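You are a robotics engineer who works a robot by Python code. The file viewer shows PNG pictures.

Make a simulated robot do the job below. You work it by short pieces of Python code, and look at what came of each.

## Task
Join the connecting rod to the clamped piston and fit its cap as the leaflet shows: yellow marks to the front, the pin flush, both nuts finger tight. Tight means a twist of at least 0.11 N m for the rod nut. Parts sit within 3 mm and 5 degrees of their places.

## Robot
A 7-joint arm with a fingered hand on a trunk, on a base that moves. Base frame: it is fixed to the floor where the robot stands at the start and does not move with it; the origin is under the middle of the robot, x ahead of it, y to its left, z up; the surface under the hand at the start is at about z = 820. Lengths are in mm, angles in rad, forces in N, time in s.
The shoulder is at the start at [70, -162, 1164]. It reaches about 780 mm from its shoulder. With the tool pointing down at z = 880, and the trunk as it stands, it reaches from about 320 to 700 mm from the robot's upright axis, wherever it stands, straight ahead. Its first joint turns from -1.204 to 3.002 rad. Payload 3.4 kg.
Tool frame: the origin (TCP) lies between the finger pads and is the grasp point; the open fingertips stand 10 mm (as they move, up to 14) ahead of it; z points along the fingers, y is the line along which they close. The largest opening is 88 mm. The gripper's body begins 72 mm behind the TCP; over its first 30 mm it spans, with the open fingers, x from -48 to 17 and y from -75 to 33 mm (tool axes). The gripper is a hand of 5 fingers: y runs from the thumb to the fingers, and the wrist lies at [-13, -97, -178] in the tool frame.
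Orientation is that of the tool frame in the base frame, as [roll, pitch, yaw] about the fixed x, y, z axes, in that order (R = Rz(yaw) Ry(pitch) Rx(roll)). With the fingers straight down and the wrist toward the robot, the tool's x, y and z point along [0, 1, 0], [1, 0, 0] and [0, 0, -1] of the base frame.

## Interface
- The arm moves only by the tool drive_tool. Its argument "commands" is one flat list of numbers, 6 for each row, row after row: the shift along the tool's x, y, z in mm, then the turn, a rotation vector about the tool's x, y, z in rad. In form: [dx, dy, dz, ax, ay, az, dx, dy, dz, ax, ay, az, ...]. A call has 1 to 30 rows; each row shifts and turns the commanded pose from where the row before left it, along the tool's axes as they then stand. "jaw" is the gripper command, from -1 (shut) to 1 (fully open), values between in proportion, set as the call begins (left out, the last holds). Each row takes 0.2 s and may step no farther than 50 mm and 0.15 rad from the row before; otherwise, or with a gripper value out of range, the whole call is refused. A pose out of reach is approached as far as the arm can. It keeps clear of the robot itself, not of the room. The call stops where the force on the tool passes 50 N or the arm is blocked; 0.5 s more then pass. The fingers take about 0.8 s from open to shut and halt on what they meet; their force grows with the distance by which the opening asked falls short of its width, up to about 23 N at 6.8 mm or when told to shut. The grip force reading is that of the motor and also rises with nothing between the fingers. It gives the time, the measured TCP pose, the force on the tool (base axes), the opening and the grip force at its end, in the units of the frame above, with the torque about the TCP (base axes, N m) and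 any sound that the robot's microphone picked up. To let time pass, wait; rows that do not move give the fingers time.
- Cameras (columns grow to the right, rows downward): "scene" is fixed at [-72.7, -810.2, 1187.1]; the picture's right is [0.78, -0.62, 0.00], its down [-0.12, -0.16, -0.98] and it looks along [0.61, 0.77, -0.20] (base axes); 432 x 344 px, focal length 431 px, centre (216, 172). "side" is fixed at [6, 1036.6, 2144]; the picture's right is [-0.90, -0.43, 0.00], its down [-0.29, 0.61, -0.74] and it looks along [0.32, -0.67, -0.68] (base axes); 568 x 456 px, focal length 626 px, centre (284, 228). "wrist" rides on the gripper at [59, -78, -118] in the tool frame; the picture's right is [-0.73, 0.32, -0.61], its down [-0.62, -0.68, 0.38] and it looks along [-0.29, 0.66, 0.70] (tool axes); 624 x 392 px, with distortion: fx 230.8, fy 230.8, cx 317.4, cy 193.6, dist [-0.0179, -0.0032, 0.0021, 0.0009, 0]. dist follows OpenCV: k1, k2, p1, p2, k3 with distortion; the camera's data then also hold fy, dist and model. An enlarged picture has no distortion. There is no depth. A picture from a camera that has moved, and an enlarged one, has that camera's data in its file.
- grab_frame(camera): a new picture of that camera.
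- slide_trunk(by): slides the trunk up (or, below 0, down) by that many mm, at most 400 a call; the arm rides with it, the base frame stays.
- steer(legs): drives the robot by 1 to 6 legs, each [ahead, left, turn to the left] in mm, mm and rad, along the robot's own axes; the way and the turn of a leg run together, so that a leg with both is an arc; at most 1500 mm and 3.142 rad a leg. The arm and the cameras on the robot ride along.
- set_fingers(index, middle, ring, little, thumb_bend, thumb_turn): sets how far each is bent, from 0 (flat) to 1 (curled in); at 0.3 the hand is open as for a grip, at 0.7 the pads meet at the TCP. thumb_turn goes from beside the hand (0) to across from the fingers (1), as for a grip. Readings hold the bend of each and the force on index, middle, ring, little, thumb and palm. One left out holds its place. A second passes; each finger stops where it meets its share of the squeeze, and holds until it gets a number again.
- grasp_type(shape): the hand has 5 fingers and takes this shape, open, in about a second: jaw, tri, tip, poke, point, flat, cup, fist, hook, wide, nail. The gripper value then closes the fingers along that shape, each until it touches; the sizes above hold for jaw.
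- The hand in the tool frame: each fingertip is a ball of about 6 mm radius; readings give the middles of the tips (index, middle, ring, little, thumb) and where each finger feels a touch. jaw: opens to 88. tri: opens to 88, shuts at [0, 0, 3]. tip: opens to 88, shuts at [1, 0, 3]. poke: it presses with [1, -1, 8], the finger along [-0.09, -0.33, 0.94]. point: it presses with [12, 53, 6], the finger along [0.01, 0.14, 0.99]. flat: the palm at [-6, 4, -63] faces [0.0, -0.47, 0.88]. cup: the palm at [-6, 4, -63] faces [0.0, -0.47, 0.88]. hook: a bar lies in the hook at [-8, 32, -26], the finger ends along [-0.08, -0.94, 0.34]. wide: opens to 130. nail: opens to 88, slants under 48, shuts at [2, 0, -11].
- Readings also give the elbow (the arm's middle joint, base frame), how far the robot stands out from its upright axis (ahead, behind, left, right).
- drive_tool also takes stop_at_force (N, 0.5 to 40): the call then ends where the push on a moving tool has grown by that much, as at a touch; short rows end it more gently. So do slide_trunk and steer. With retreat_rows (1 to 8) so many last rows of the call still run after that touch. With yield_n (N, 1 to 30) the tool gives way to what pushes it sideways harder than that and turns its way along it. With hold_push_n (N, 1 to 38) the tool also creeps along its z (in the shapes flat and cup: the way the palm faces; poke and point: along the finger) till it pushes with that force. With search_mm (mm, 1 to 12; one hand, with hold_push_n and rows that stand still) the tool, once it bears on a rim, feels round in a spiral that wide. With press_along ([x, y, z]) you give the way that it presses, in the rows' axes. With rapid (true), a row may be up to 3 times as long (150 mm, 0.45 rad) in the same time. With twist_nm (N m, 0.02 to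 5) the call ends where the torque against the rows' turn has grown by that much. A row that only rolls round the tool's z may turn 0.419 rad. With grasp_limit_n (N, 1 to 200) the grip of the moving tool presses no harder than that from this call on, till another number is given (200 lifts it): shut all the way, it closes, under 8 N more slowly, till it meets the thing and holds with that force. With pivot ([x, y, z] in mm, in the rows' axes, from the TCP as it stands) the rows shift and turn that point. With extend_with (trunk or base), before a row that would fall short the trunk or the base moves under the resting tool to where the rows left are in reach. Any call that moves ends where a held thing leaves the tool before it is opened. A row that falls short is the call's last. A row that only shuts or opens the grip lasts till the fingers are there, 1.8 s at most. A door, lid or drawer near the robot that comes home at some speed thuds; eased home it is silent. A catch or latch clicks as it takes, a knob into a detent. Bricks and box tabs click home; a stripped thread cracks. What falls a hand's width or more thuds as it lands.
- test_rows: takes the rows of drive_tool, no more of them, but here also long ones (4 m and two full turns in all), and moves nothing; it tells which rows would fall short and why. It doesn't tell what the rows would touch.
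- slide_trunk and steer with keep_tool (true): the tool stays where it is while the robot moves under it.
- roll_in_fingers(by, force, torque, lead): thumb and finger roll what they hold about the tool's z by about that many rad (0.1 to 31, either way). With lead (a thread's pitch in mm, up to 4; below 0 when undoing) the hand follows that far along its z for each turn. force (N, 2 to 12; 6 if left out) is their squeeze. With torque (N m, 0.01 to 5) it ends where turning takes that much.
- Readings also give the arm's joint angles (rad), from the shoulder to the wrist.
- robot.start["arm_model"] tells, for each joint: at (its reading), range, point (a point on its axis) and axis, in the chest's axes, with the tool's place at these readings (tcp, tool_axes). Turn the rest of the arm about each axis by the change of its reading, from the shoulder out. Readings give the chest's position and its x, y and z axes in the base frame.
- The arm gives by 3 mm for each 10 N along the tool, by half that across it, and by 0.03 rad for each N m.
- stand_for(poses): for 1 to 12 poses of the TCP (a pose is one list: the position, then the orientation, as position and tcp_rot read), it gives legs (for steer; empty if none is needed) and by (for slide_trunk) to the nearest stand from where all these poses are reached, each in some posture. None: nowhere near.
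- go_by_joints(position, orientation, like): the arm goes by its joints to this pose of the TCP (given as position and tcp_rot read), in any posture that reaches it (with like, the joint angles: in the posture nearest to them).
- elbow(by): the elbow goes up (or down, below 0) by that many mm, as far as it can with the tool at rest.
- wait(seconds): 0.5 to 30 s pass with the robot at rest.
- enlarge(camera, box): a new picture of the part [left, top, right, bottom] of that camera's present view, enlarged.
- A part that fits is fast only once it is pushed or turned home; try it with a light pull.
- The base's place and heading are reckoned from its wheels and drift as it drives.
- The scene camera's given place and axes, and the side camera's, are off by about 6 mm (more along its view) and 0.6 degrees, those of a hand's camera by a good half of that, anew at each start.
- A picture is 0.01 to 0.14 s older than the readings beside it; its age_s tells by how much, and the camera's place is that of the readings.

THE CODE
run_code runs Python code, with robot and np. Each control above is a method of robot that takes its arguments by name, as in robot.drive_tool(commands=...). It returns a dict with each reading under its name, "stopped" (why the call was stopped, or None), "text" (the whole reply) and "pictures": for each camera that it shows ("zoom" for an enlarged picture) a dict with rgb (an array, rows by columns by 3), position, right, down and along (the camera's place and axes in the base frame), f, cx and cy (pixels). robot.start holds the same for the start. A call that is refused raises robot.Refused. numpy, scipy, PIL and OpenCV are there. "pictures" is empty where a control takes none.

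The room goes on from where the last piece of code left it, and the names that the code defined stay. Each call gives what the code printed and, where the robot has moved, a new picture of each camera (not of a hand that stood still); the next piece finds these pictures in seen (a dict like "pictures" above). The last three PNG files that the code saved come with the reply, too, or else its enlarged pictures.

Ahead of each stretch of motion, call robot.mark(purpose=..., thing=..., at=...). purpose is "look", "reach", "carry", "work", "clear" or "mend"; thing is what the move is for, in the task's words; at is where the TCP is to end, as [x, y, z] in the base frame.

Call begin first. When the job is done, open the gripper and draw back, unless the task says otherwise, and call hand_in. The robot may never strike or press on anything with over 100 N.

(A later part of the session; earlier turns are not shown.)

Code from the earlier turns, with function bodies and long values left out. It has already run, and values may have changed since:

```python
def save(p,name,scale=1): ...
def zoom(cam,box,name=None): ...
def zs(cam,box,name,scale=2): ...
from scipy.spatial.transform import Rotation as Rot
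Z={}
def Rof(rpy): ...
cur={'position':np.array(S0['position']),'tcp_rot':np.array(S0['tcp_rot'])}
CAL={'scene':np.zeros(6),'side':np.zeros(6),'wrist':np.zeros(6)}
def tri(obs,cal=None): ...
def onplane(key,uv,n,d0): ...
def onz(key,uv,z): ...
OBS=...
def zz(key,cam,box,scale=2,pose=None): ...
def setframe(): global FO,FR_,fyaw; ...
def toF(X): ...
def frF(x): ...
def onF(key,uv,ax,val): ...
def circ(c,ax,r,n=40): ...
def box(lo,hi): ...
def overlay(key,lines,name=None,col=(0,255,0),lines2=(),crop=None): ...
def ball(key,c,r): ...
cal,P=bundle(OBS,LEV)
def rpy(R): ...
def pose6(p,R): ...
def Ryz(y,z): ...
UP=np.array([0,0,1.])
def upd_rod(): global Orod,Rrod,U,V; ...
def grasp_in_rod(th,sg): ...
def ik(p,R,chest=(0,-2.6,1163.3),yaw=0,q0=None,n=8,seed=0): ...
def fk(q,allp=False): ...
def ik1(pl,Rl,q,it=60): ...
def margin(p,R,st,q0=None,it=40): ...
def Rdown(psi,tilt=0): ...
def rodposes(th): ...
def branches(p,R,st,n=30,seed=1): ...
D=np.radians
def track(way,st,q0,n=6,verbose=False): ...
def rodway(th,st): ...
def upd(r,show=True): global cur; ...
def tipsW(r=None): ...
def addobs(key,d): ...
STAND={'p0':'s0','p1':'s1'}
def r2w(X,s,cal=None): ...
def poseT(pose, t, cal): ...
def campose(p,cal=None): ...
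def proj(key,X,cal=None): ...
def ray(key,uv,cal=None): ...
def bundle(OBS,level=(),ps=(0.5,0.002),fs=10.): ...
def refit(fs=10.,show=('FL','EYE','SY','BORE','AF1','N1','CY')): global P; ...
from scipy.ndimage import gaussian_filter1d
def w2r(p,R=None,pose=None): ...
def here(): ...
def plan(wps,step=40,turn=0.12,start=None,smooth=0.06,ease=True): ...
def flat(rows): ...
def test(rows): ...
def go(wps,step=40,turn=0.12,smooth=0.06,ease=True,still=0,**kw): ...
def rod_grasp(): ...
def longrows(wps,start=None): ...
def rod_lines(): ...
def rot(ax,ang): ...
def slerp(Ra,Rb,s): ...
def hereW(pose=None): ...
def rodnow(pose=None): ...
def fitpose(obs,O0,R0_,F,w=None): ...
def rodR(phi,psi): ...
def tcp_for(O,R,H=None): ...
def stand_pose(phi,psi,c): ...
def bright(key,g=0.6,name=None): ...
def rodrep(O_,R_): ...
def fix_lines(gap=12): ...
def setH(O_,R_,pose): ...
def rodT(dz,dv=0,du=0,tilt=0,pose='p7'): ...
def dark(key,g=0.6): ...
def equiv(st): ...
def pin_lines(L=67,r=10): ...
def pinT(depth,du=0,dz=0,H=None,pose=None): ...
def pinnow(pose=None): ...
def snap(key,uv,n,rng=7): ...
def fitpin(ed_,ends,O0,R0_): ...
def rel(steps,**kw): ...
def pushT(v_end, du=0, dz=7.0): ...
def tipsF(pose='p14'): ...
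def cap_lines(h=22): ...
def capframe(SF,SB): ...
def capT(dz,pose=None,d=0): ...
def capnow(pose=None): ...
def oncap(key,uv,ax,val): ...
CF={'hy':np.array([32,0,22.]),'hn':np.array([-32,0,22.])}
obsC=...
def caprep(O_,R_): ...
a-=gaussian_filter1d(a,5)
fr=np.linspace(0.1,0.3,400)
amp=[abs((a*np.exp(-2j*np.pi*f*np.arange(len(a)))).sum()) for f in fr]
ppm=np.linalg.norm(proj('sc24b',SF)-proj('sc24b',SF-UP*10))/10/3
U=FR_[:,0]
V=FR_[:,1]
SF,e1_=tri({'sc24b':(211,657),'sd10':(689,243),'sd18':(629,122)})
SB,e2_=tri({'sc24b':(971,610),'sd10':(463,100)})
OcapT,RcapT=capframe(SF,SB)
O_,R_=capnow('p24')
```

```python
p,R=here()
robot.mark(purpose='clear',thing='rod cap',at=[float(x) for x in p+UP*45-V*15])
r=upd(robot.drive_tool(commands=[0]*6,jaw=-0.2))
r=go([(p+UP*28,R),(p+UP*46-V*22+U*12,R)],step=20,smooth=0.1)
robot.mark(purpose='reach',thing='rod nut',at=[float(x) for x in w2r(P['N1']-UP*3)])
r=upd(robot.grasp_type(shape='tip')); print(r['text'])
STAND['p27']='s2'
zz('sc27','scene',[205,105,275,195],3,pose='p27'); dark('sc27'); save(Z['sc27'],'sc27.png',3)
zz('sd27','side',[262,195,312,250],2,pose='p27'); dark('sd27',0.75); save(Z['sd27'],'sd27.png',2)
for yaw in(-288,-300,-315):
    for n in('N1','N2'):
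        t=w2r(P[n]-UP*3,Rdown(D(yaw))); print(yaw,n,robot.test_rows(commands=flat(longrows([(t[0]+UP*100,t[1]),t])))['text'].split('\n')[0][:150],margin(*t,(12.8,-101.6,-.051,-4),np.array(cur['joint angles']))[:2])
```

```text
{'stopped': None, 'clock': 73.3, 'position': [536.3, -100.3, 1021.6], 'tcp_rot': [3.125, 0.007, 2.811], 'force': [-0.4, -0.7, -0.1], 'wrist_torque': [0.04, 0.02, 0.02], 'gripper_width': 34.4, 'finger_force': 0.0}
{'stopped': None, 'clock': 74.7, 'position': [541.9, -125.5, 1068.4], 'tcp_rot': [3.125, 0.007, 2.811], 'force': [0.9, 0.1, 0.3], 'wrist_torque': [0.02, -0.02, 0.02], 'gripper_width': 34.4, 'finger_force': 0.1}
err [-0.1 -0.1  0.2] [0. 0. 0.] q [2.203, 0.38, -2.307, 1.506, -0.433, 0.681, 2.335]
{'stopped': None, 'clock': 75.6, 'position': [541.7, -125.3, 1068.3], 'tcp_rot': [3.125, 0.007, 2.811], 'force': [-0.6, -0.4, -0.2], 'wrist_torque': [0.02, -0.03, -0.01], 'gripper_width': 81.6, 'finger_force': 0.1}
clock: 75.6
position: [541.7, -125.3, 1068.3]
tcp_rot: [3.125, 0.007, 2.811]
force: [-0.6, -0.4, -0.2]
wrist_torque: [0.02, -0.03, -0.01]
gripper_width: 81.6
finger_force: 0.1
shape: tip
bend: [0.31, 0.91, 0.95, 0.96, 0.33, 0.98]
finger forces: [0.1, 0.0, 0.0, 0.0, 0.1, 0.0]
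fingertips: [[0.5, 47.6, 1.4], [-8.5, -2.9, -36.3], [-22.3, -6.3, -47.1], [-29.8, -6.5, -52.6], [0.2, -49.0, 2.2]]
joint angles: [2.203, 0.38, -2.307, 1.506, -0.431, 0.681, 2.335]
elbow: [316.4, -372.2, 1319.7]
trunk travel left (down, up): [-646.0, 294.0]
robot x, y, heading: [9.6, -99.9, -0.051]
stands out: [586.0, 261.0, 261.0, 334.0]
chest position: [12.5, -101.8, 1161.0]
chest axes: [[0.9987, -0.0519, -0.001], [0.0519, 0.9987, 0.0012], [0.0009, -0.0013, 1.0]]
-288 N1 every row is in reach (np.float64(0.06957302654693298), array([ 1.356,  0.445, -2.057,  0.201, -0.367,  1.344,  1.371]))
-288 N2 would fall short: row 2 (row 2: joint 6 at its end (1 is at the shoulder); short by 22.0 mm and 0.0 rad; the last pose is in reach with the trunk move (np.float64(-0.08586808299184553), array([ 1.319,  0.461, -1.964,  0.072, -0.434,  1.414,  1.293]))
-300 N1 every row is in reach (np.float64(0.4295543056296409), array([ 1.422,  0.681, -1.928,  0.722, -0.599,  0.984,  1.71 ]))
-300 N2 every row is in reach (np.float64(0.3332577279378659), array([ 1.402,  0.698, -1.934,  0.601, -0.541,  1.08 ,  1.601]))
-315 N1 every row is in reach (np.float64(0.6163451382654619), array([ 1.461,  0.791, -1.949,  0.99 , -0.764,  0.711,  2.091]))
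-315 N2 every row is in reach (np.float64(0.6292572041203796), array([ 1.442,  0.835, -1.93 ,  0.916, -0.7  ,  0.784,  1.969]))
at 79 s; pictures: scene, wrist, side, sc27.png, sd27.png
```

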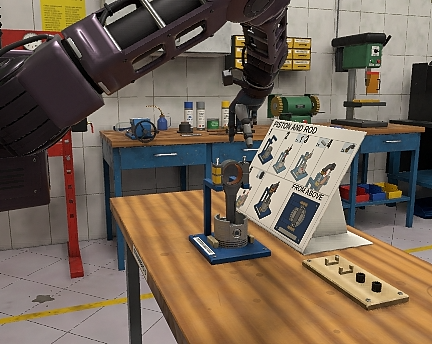

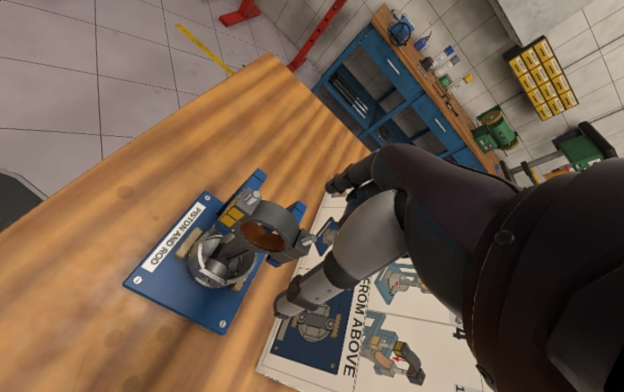

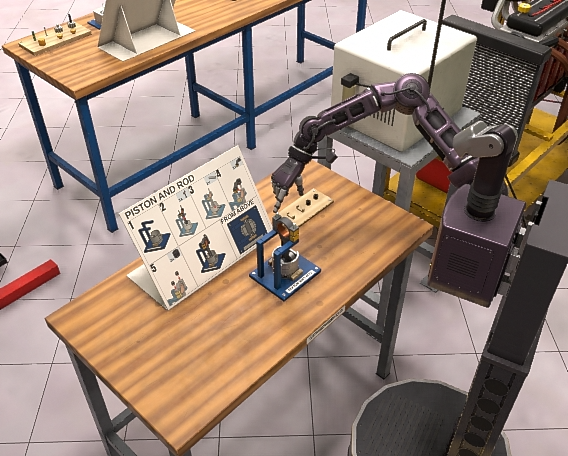

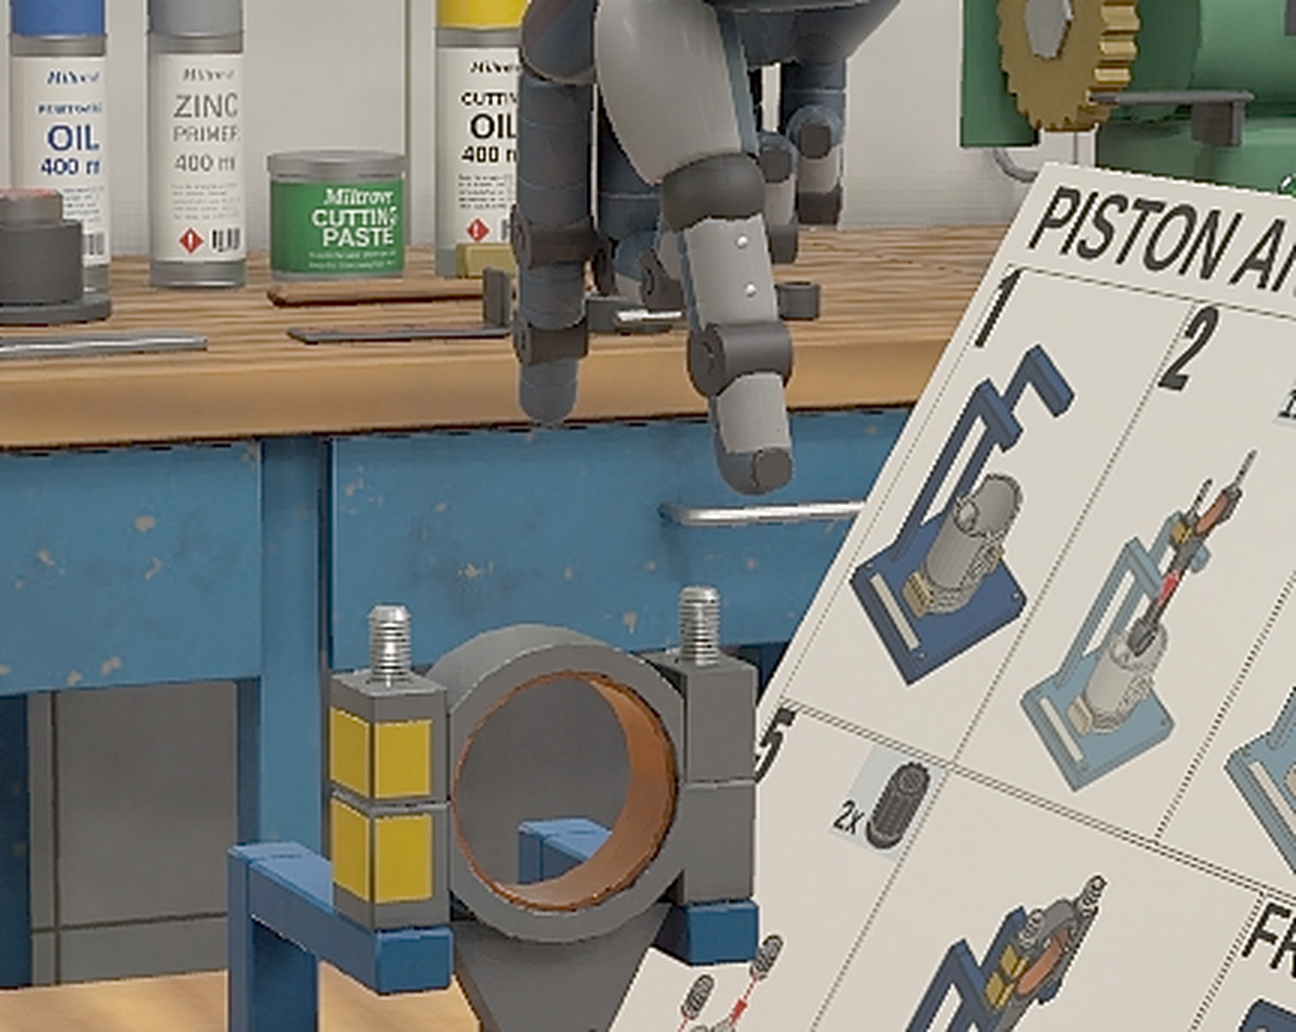

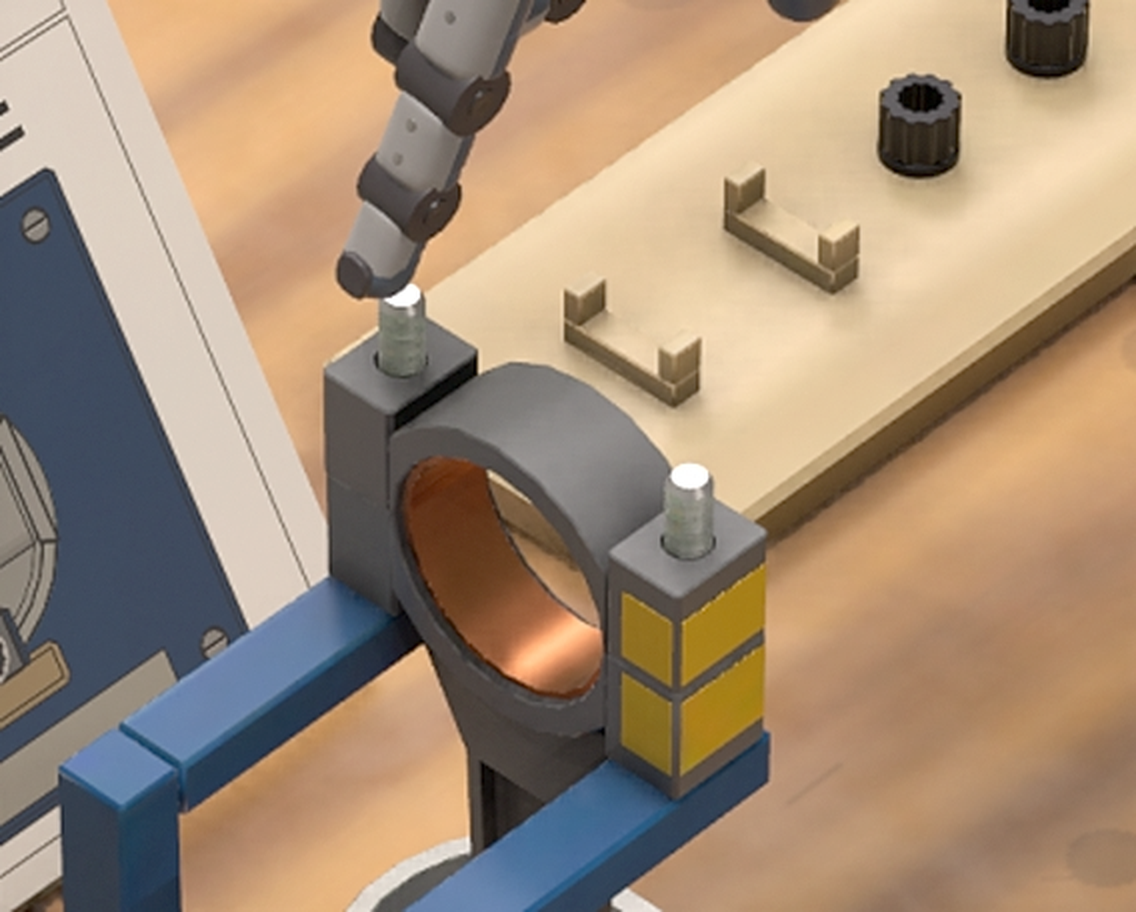

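```python
def nut_lines(h=14,r=8.1): return [circ((0,0,0),UP,r),circ((0,0,h),UP,r),circ((0,0,h),UP,4)]
Rn=Rdown(D(-312))
def nutgrasp(n,pose=None): return w2r(P[n]-UP*2.6-Rn[:,0]*0.7,Rn,pose=pose)
ng,nR=nutgrasp('N1')
p,R=here()
way=[(p-V*70+U*25-UP*12,slerp(R,nR,0.25)),(ng+UP*70+V*20-U*12,nR),(ng+UP*22,nR)]
rows,path=plan(way,step=42,smooth=0.07); test(rows)
r=go(way,step=42,smooth=0.07,jaw=-0.33,still=1); print(cur['fingertips'])
STAND['p28']='s2'
zz('w28','wrist',[220,160,380,310],2,pose='p28'); dark('w28',0.7)
overlay('w28',[l+P[n]-UP*14 for l in nut_lines() for n in('N1','N2')],name='w28.png')
zz('sc28','scene',[335,245,395,300],3,pose='p28'); dark('sc28')
overlay('sc28',[l+P[n]-UP*14 for l in nut_lines() for n in('N1','N2')],lines2=[ball('sc28',r2w(t,'s2'),5.5) for t in tipsW()[[0,4]]],name='sc28.png')
zz('sd28','side',[292,172,332,208],2,pose='p28'); dark('sd28',0.75)
overlay('sd28',[l+P[n]-UP*14 for l in nut_lines() for n in('N1','N2')],lines2=[ball('sd28',r2w(t,'s2'),5.5) for t in tipsW()[[0,4]]],name='sd28.png')
```

```text
11 rows: every row is in reach
fingertips at the last pose, as now bent (base frame): [[630.0, -363.0, 865.0], [603.0, -406.0, 906.0], [610.0, -417.0, 914.0], [616.0, -424.0, 919.0], [565.0, -436.0, 866.0]]
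{'stopped': None, 'clock': 84.8, 'position': [599.2, -400.6, 868.2], 'tcp_rot': [-3.141, 0.003, 2.415], 'force': [-0.5, 0.1, -0.8], 'wrist_torque': [0.01, 0.0, 0.0], 'gripper_width': 29.6, 'finger_force': 0.1}
err [ 0.1 -2.3  1.6] [-2. -2.  1.] q [1.571, 0.777, -2.086, 0.997, -0.634, 0.744, 2.009]
[[-0.2, 19.8, 2.3], [-8.1, -2.5, -39.8], [-20.6, -6.0, -45.9], [-31.1, -7.0, -51.5], [-0.3, -21.7, 2.1]]
at 85 s; pictures: scene, wrist, side, w28.png, sc28.png, sd28.png
```

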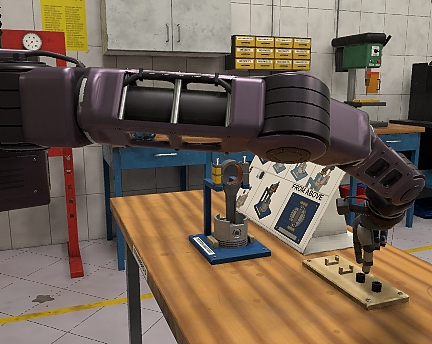

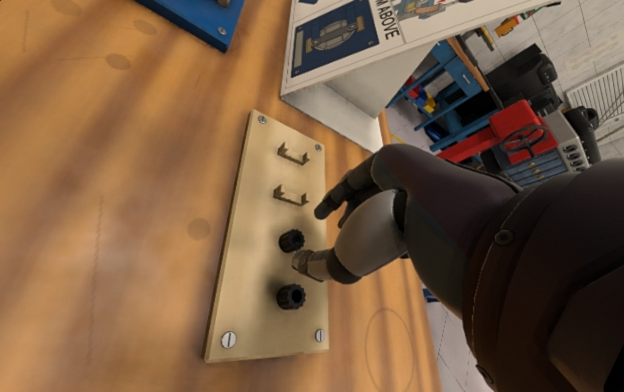

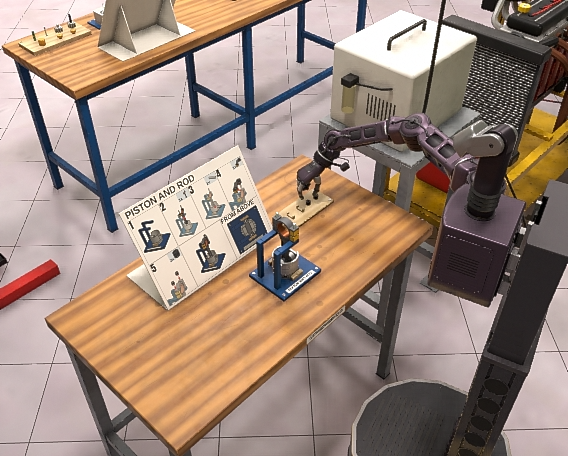

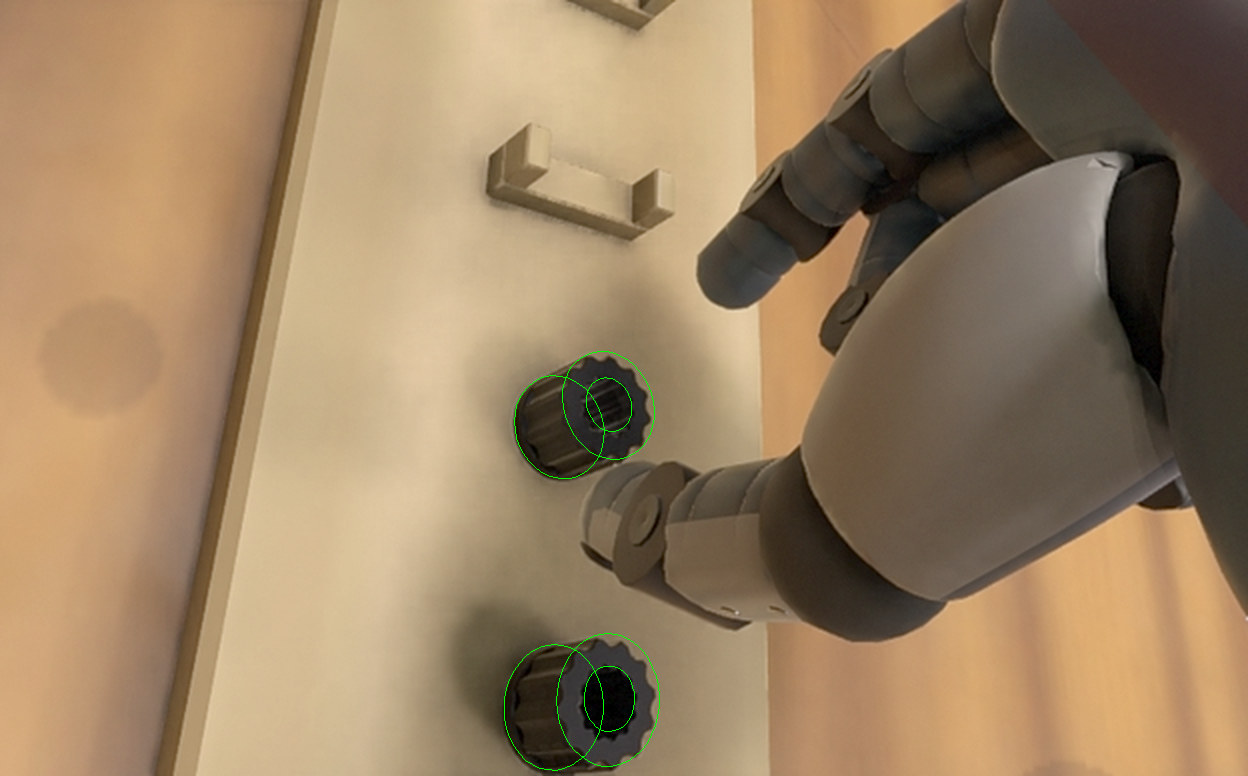

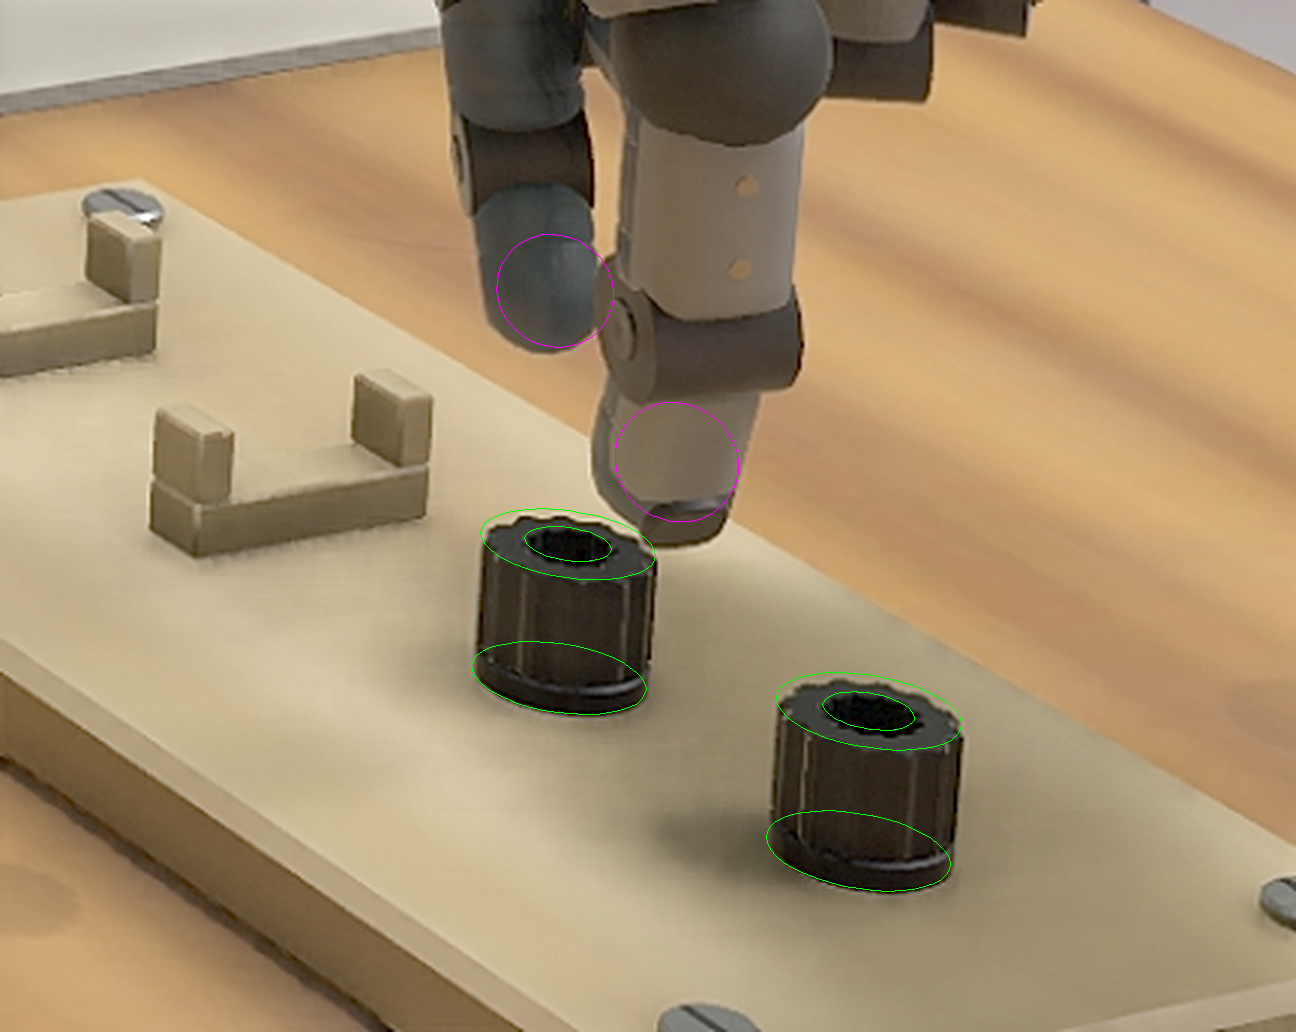

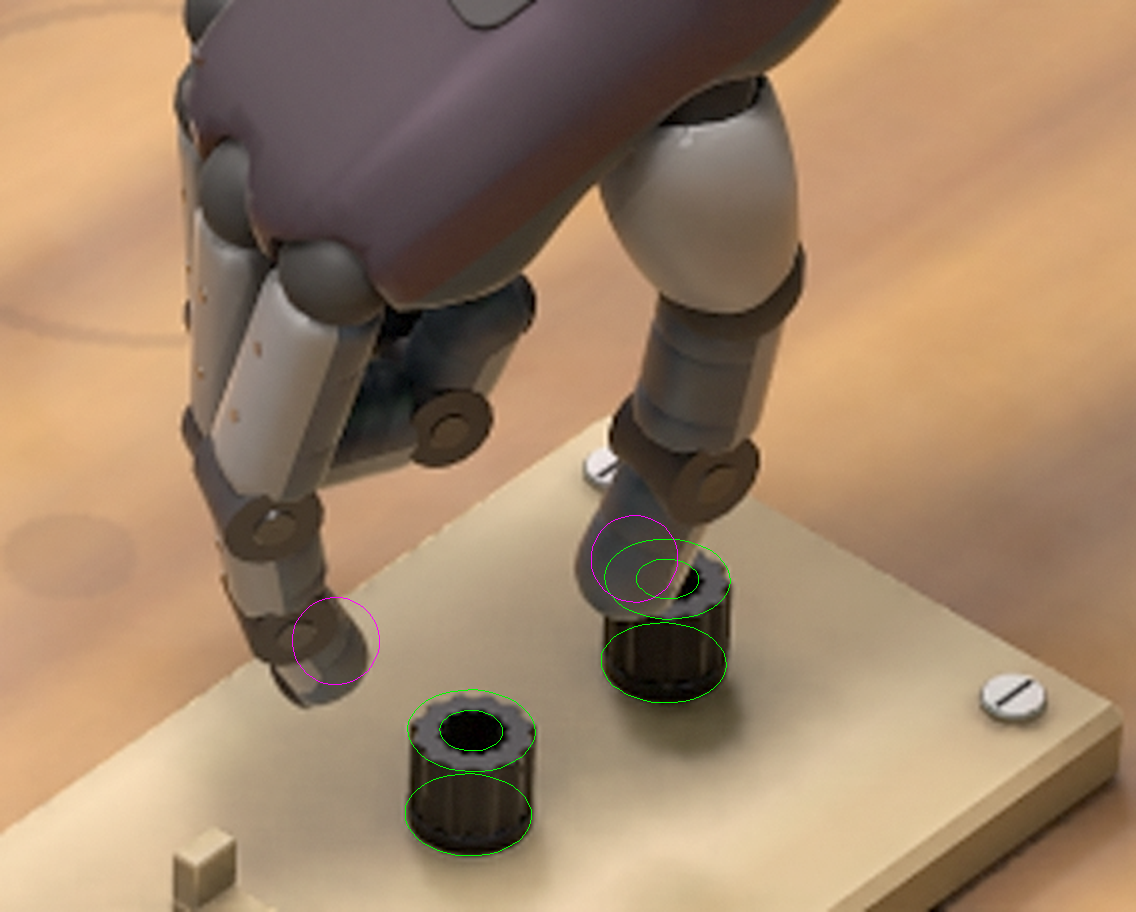

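```python
seenp={}
for k,z in Z.items():
    if z['cam']=='wrist' and z['pose'] not in seenp:
        p,R=z['tcp']; campose(z); seenp[z['pose']]=(R.T@(np.array(z['position'])-p),R.T@z['Rc'])
A=np.array([v[0] for v in seenp.values()]); Rm=Rot.from_matrix([v[1] for v in seenp.values()]).mean()
for k,v in seenp.items(): print(k,(v[0]-A.mean(0)).round(1),((Rot.from_matrix(v[1])*Rm.inv()).as_rotvec()*1000).round(1))
print(A.mean(0))
for i in range(3):
    g=robot.grab_frame(camera='wrist'); print(g['pictures']['wrist']['position'],g.get('position'))
print(Z['w28']['position'],cur['position'],way[-1][0])
```

```text
p0 [-0.7 -0.1  1.2] [-0.2 -1.1 -1.3]
p1 [ 0.  -0.3 -1.1] [ 0.3  2.  -0.4]
p2 [-0.3 -1.5  1.3] [0.9 1.1 0.1]
p3 [-0.2 -0.1  1.1] [-0.6  0.5  2.4]
p4 [ 0.9 -0.7 -0.9] [-0.9  0.6  0. ]
p5 [ 1.5 -1.  -1. ] [ 1.1  1.2 -0.6]
p6 [ 1.4 -1.1 -1.1] [-0.7 -1.3  2.5]
p7 [-0.   0.1 -0.9] [-0.7 -0.3  0.2]
p8 [-0.5  0.2 -1.3] [ 0.3 -0.6  1.7]
p9 [-1.4  1.2 -0.3] [-0.1  0.6 -0.3]
p10 [ 1.6 -0.7  0.3] [-3.8 -2.6 -0.5]
p11 [-1.3  0.7 -0. ] [ 2.5  1.3 -0.5]
p12 [0.2 1.2 1.2] [ 1.3 -0.4 -1.2]
p13 [ 0.5 -0.1  0. ] [-1.3 -0.3  0.3]
p14 [-1.1  0.1 -0. ] [ 0.8 -0.3 -0.3]
p15 [-0.  -0.4  0.3] [-0.  -1.4  0.6]
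p17 [-0.3  3.   0.6] [-0.6 -0.7 -1. ]
p18 [ 0.7  1.5 -0.6] [ 0.7 -2.3 -0.7]
p19 [-0.9  0.1 -0.5] [ 0.1 -0.4 -1.7]
p20 [-0.6 -0.5  0.9] [-0.1  1.3  1.1]
p22 [ 0.3 -0.9 -1. ] [0.3 0.1 0.8]
p23 [ 0.3 -1.5  1.8] [0.6 0.  1.3]
p24 [-0.3 -0.2  0.3] [ 0.6  1.3 -2. ]
p28 [ 0.3  1.  -0. ] [-0.1  1.7 -0.4]
[  59.75   -78.37  -117.888]
[ 502.7 -418.3  986. ] None
[ 502.7 -418.3  986. ] None
[ 502.7 -418.3  986. ] None
[ 502.7 -418.3  986. ] [599.2, -400.6, 868.2] [ 599.105 -398.34   866.612]
at 85 s; pictures: none, as the robot has not moved
```

```python
Ti,e1_=tri({'sc28':(541,296),'sd28':(326,657)}); Tt,e2_=tri({'sc28':(662,466),'sd28':(624,570)})
mid=(Ti+Tt)/2; print(Ti,Tt,e1_,e2_,'mid-nut',mid-P['N1'], 'reading mid',np.mean([r2w(t,'s2') for t in tipsW()[[0,4]]],0)-P['N1'])
```

```text
[ 611.113 -383.921  864.609] [ 583.546 -415.038  865.142] [0.002 0.002] [0.228 0.228] mid-nut [ 0.757 -1.779 17.675] reading mid [ 0.16  -3.608 18.789]
at 85 s; pictures: none, as the robot has not moved
```

```python
r=rel([[-0.4,1.0,-6],[-0.3,0.6,-9],[0,0,-5.5],[0,0,-2.5]])
r=upd(robot.drive_tool(commands=[0]*6,jaw=-1,grasp_limit_n=8)); print(cur['fingertips'],cur.get('touch'),cur['finger forces'])
STAND['p29']='s2'
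zz('w29','wrist',[260,185,360,285],2,pose='p29'); dark('w29',0.7); save(Z['w29'],'w29.png',2)
zz('sc29','scene',[343,258,383,296],3,pose='p29'); dark('sc29')
overlay('sc29',[l+P[n]-UP*14 for l in nut_lines() for n in('N1','N2')],name='sc29.png')
zz('sd29','side',[294,182,326,210],2,pose='p29'); dark('sd29',0.75)
overlay('sd29',[l+P[n]-UP*14 for l in nut_lines() for n in('N1','N2')],name='sd29.png')
```

```text
{'stopped': None, 'clock': 85.9, 'position': [598.8, -398.4, 845.8], 'tcp_rot': [-3.141, 0.001, 2.415], 'force': [0.4, 0.3, 0.3], 'wrist_torque': [0.0, 0.0, 0.03], 'gripper_width': 29.6, 'finger_force': 0.0}
mean None ff [0.0, 0.0, 0.1, 0.0, 0.0, 0.0]
{'stopped': None, 'clock': 87.4, 'position': [598.7, -398.4, 845.9], 'tcp_rot': [-3.141, 0.003, 2.415], 'force': [0.5, 0.2, -0.2], 'wrist_torque': [0.01, 0.0, -0.04], 'gripper_width': 12.2, 'finger_force': 7.6}
[[0.9, 9.7, 2.6], [-7.6, -2.9, -44.0], [-20.6, -6.8, -50.6], [-29.8, -7.3, -54.2], [-0.6, -14.3, 1.5]] [[1.3, 5.9, 2.8], None, None, None, [-0.4, -10.3, 2.4]] [7.2, 0.0, 0.0, 0.0, 7.1, 0.0]
at 87 s; pictures: scene, wrist, side, w29.png, sc29.png, sd29.png
```

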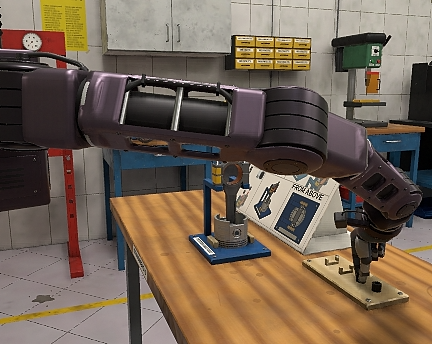

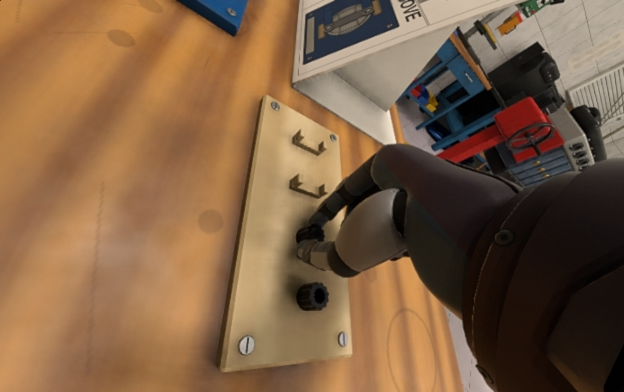

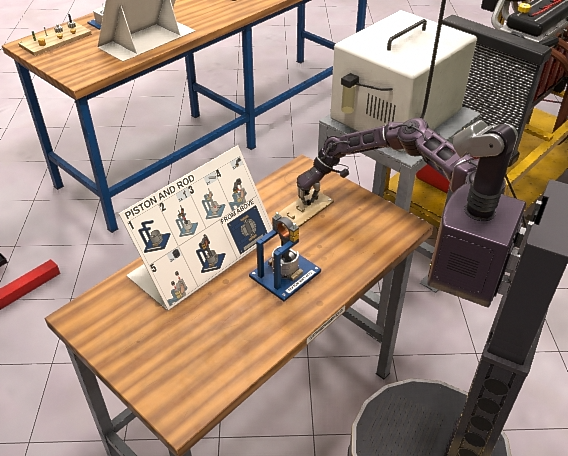

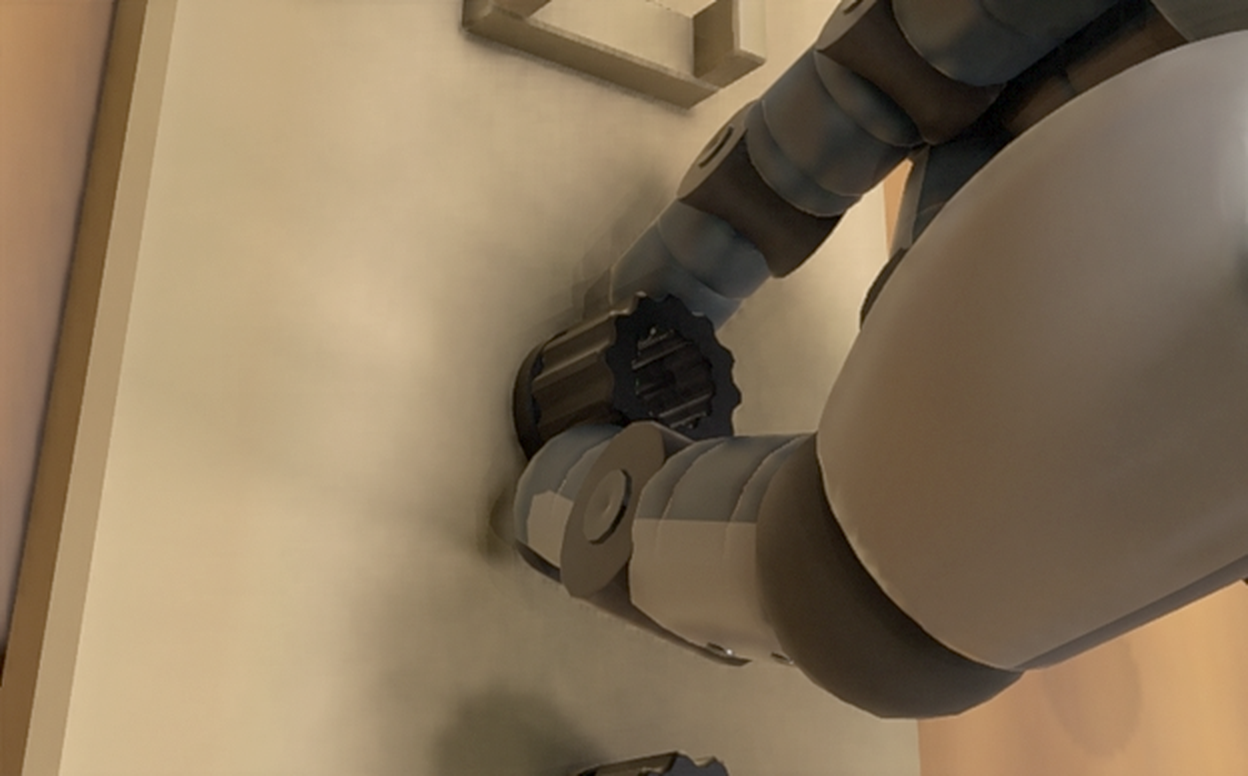

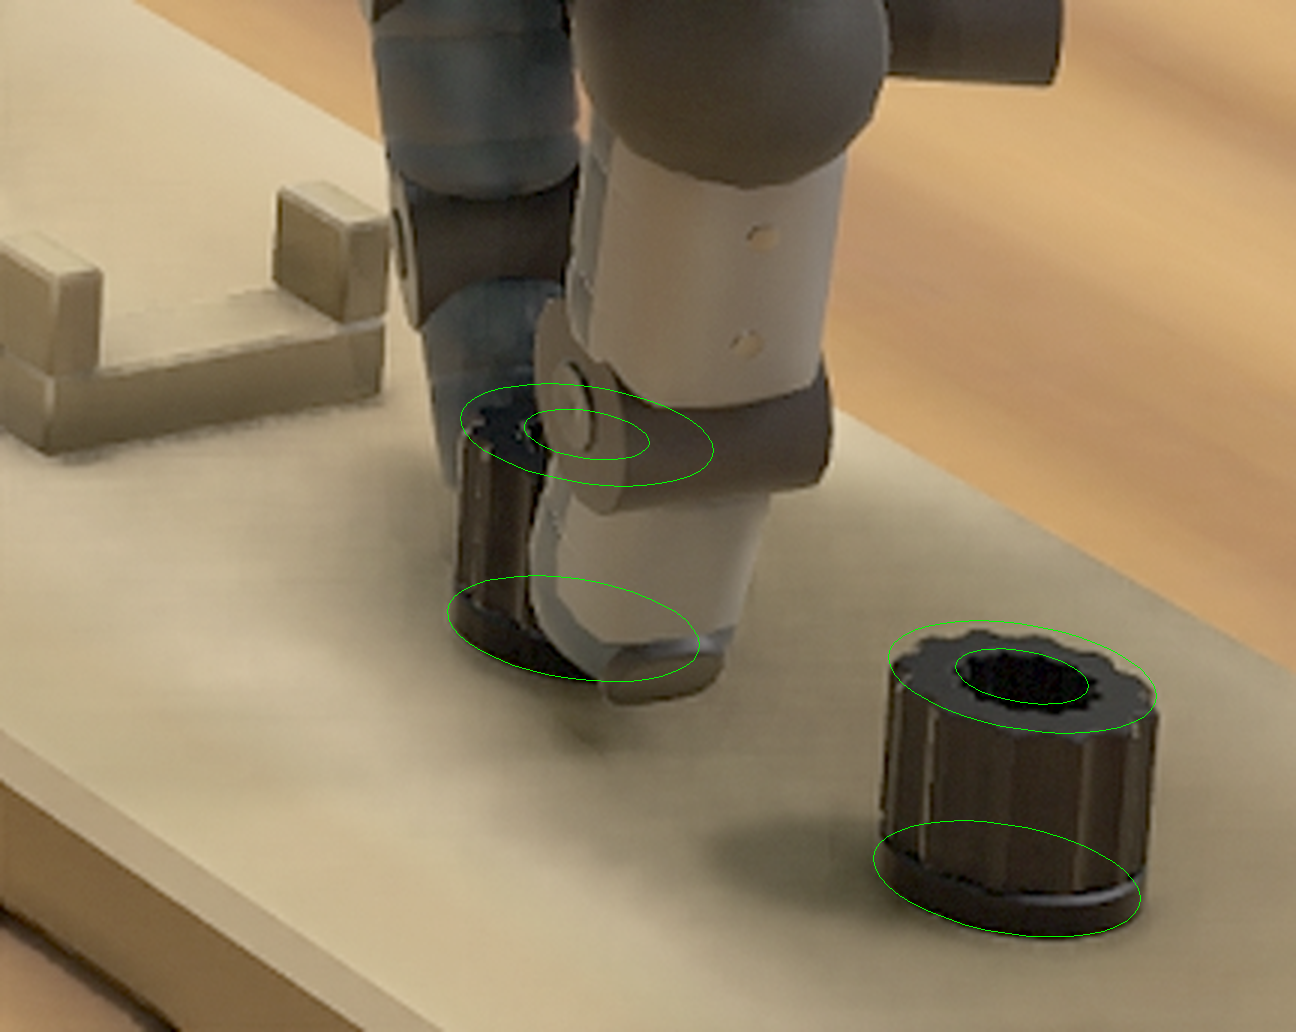

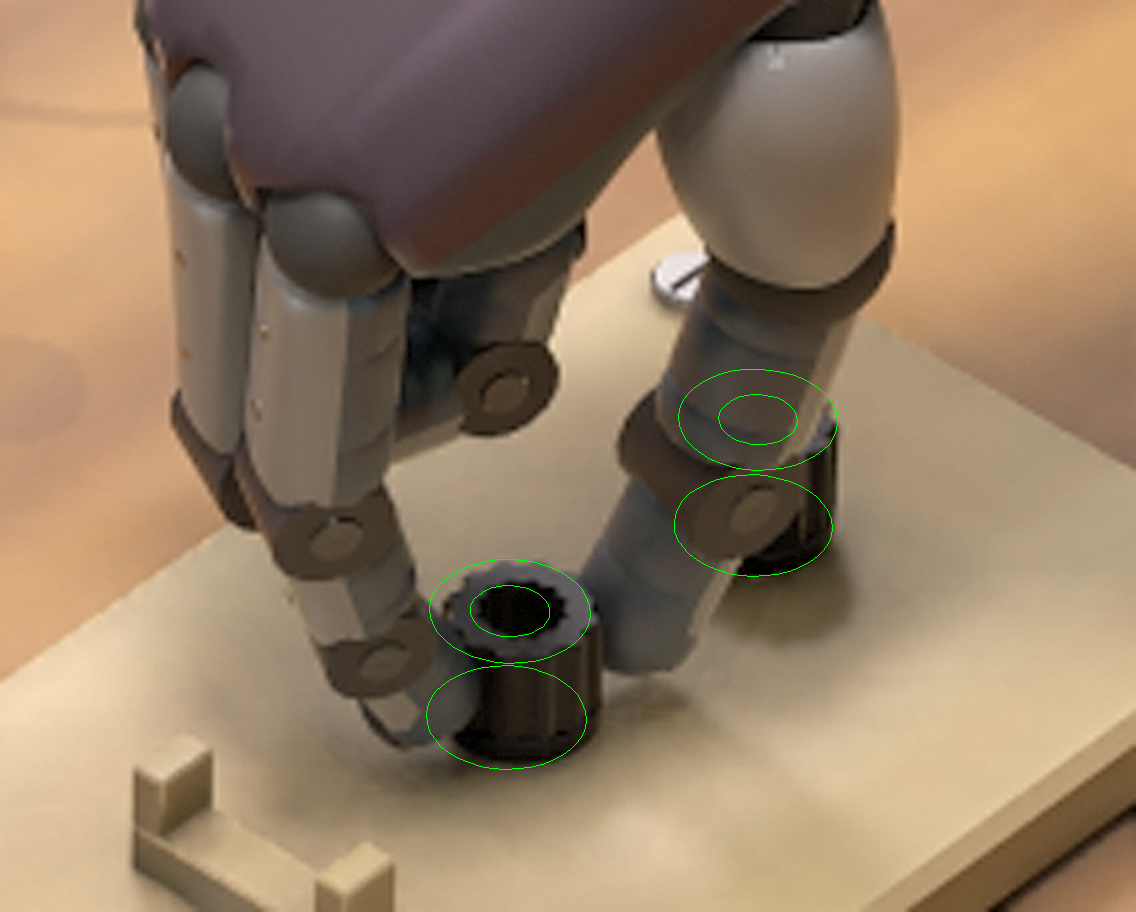

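```python
SF,e1_=tri({'sc27':(389,609),'sd27':(690,475)}); SB,e2_=tri({'sc27':(699,590),'sd27':(402,294)}); print(toF(SF),toF(SB),e1_,e2_)
Rs=Rdown(fyaw+np.pi/2)
Hn=np.array([0.3,-2.0,12.3])  # nut bottom centre in the tool frame
def nutT(S,dz,pose=None): return w2r(S+UP*dz-Rs@Hn,Rs,pose=pose)
robot.mark(purpose='carry',thing='rod nut',at=[float(x) for x in nutT(SB,-2)[0]])
p,R=here()
way=[(p+UP*45,R),(nutT(SB,5)[0]-V*90+U*25,slerp(R,Rs,0.75)),nutT(SB,20),nutT(SB,5)]
way[2]=(way[2][0]-V*12,way[2][1])
rows,path=plan(way,step=36,smooth=0.045); test(rows)
for pp,RR in path: print(toF(pp).round(0),end=' ')
r=go(way,step=36,smooth=0.045,still=2); print(cur['fingertips'])
STAND['p30']='s2'
zz('w30','wrist',[260,185,360,285],2,pose='p30'); dark('w30',0.7); save(Z['w30'],'w30.png',2)
zz('sc30','scene',[228,138,262,168],3,pose='p30'); dark('sc30'); save(Z['sc30'],'sc30.png',3)
zz('sd30','side',[264,195,294,222],2,pose='p30'); dark('sd30',0.7); save(Z['sd30'],'sd30.png',2)
```

```text
[ -27.57    -5.222 1032.538] [  36.479   -5.474 1032.505] [0.205 0.205] [0.152 0.152]
14 rows: every row is in reach
fingertips at the last pose, as now bent (base frame): [[573.0, -100.0, 1045.0], [578.0, -114.0, 1092.0], [589.0, -121.0, 1098.0], [597.0, -124.0, 1103.0], [567.0, -122.0, 1046.0]]
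[ 154. -269.  846.] [ 154. -269.  859.] [ 153. -266.  882.] [ 144. -251.  907.] [ 133. -228.  928.] [ 121. -205.  949.] [ 109. -182.  970.] [  97. -159.  990.] [  85. -136. 1011.] [  73. -113. 1032.] [  61.  -88. 1048.] [  51.  -58. 1057.] [  42.  -28. 1060.] [  38.  -11. 1055.] [  37.   -4. 1050.] {'stopped': None, 'clock': 90.8, 'position': [571.9, -109.3, 1049.5], 'tcp_rot': [3.139, -0.003, 2.827], 'force': [0.3, -0.3, -0.4], 'wrist_torque': [0.02, 0.02, 0.01], 'gripper_width': 12.1, 'finger_force': 8.2}
err [ 2.4  0.3 -0.3] [ 3.  2. -6.] q [1.981, 0.354, -2.059, 1.311, -0.698, 0.824, 2.45]
[[0.9, 9.7, 2.6], [-6.4, -1.8, -48.7], [-21.1, -5.1, -54.9], [-31.0, -4.9, -58.9], [-0.6, -14.3, 1.5]]
at 91 s; pictures: scene, wrist, side, w30.png, sc30.png, sd30.png
```

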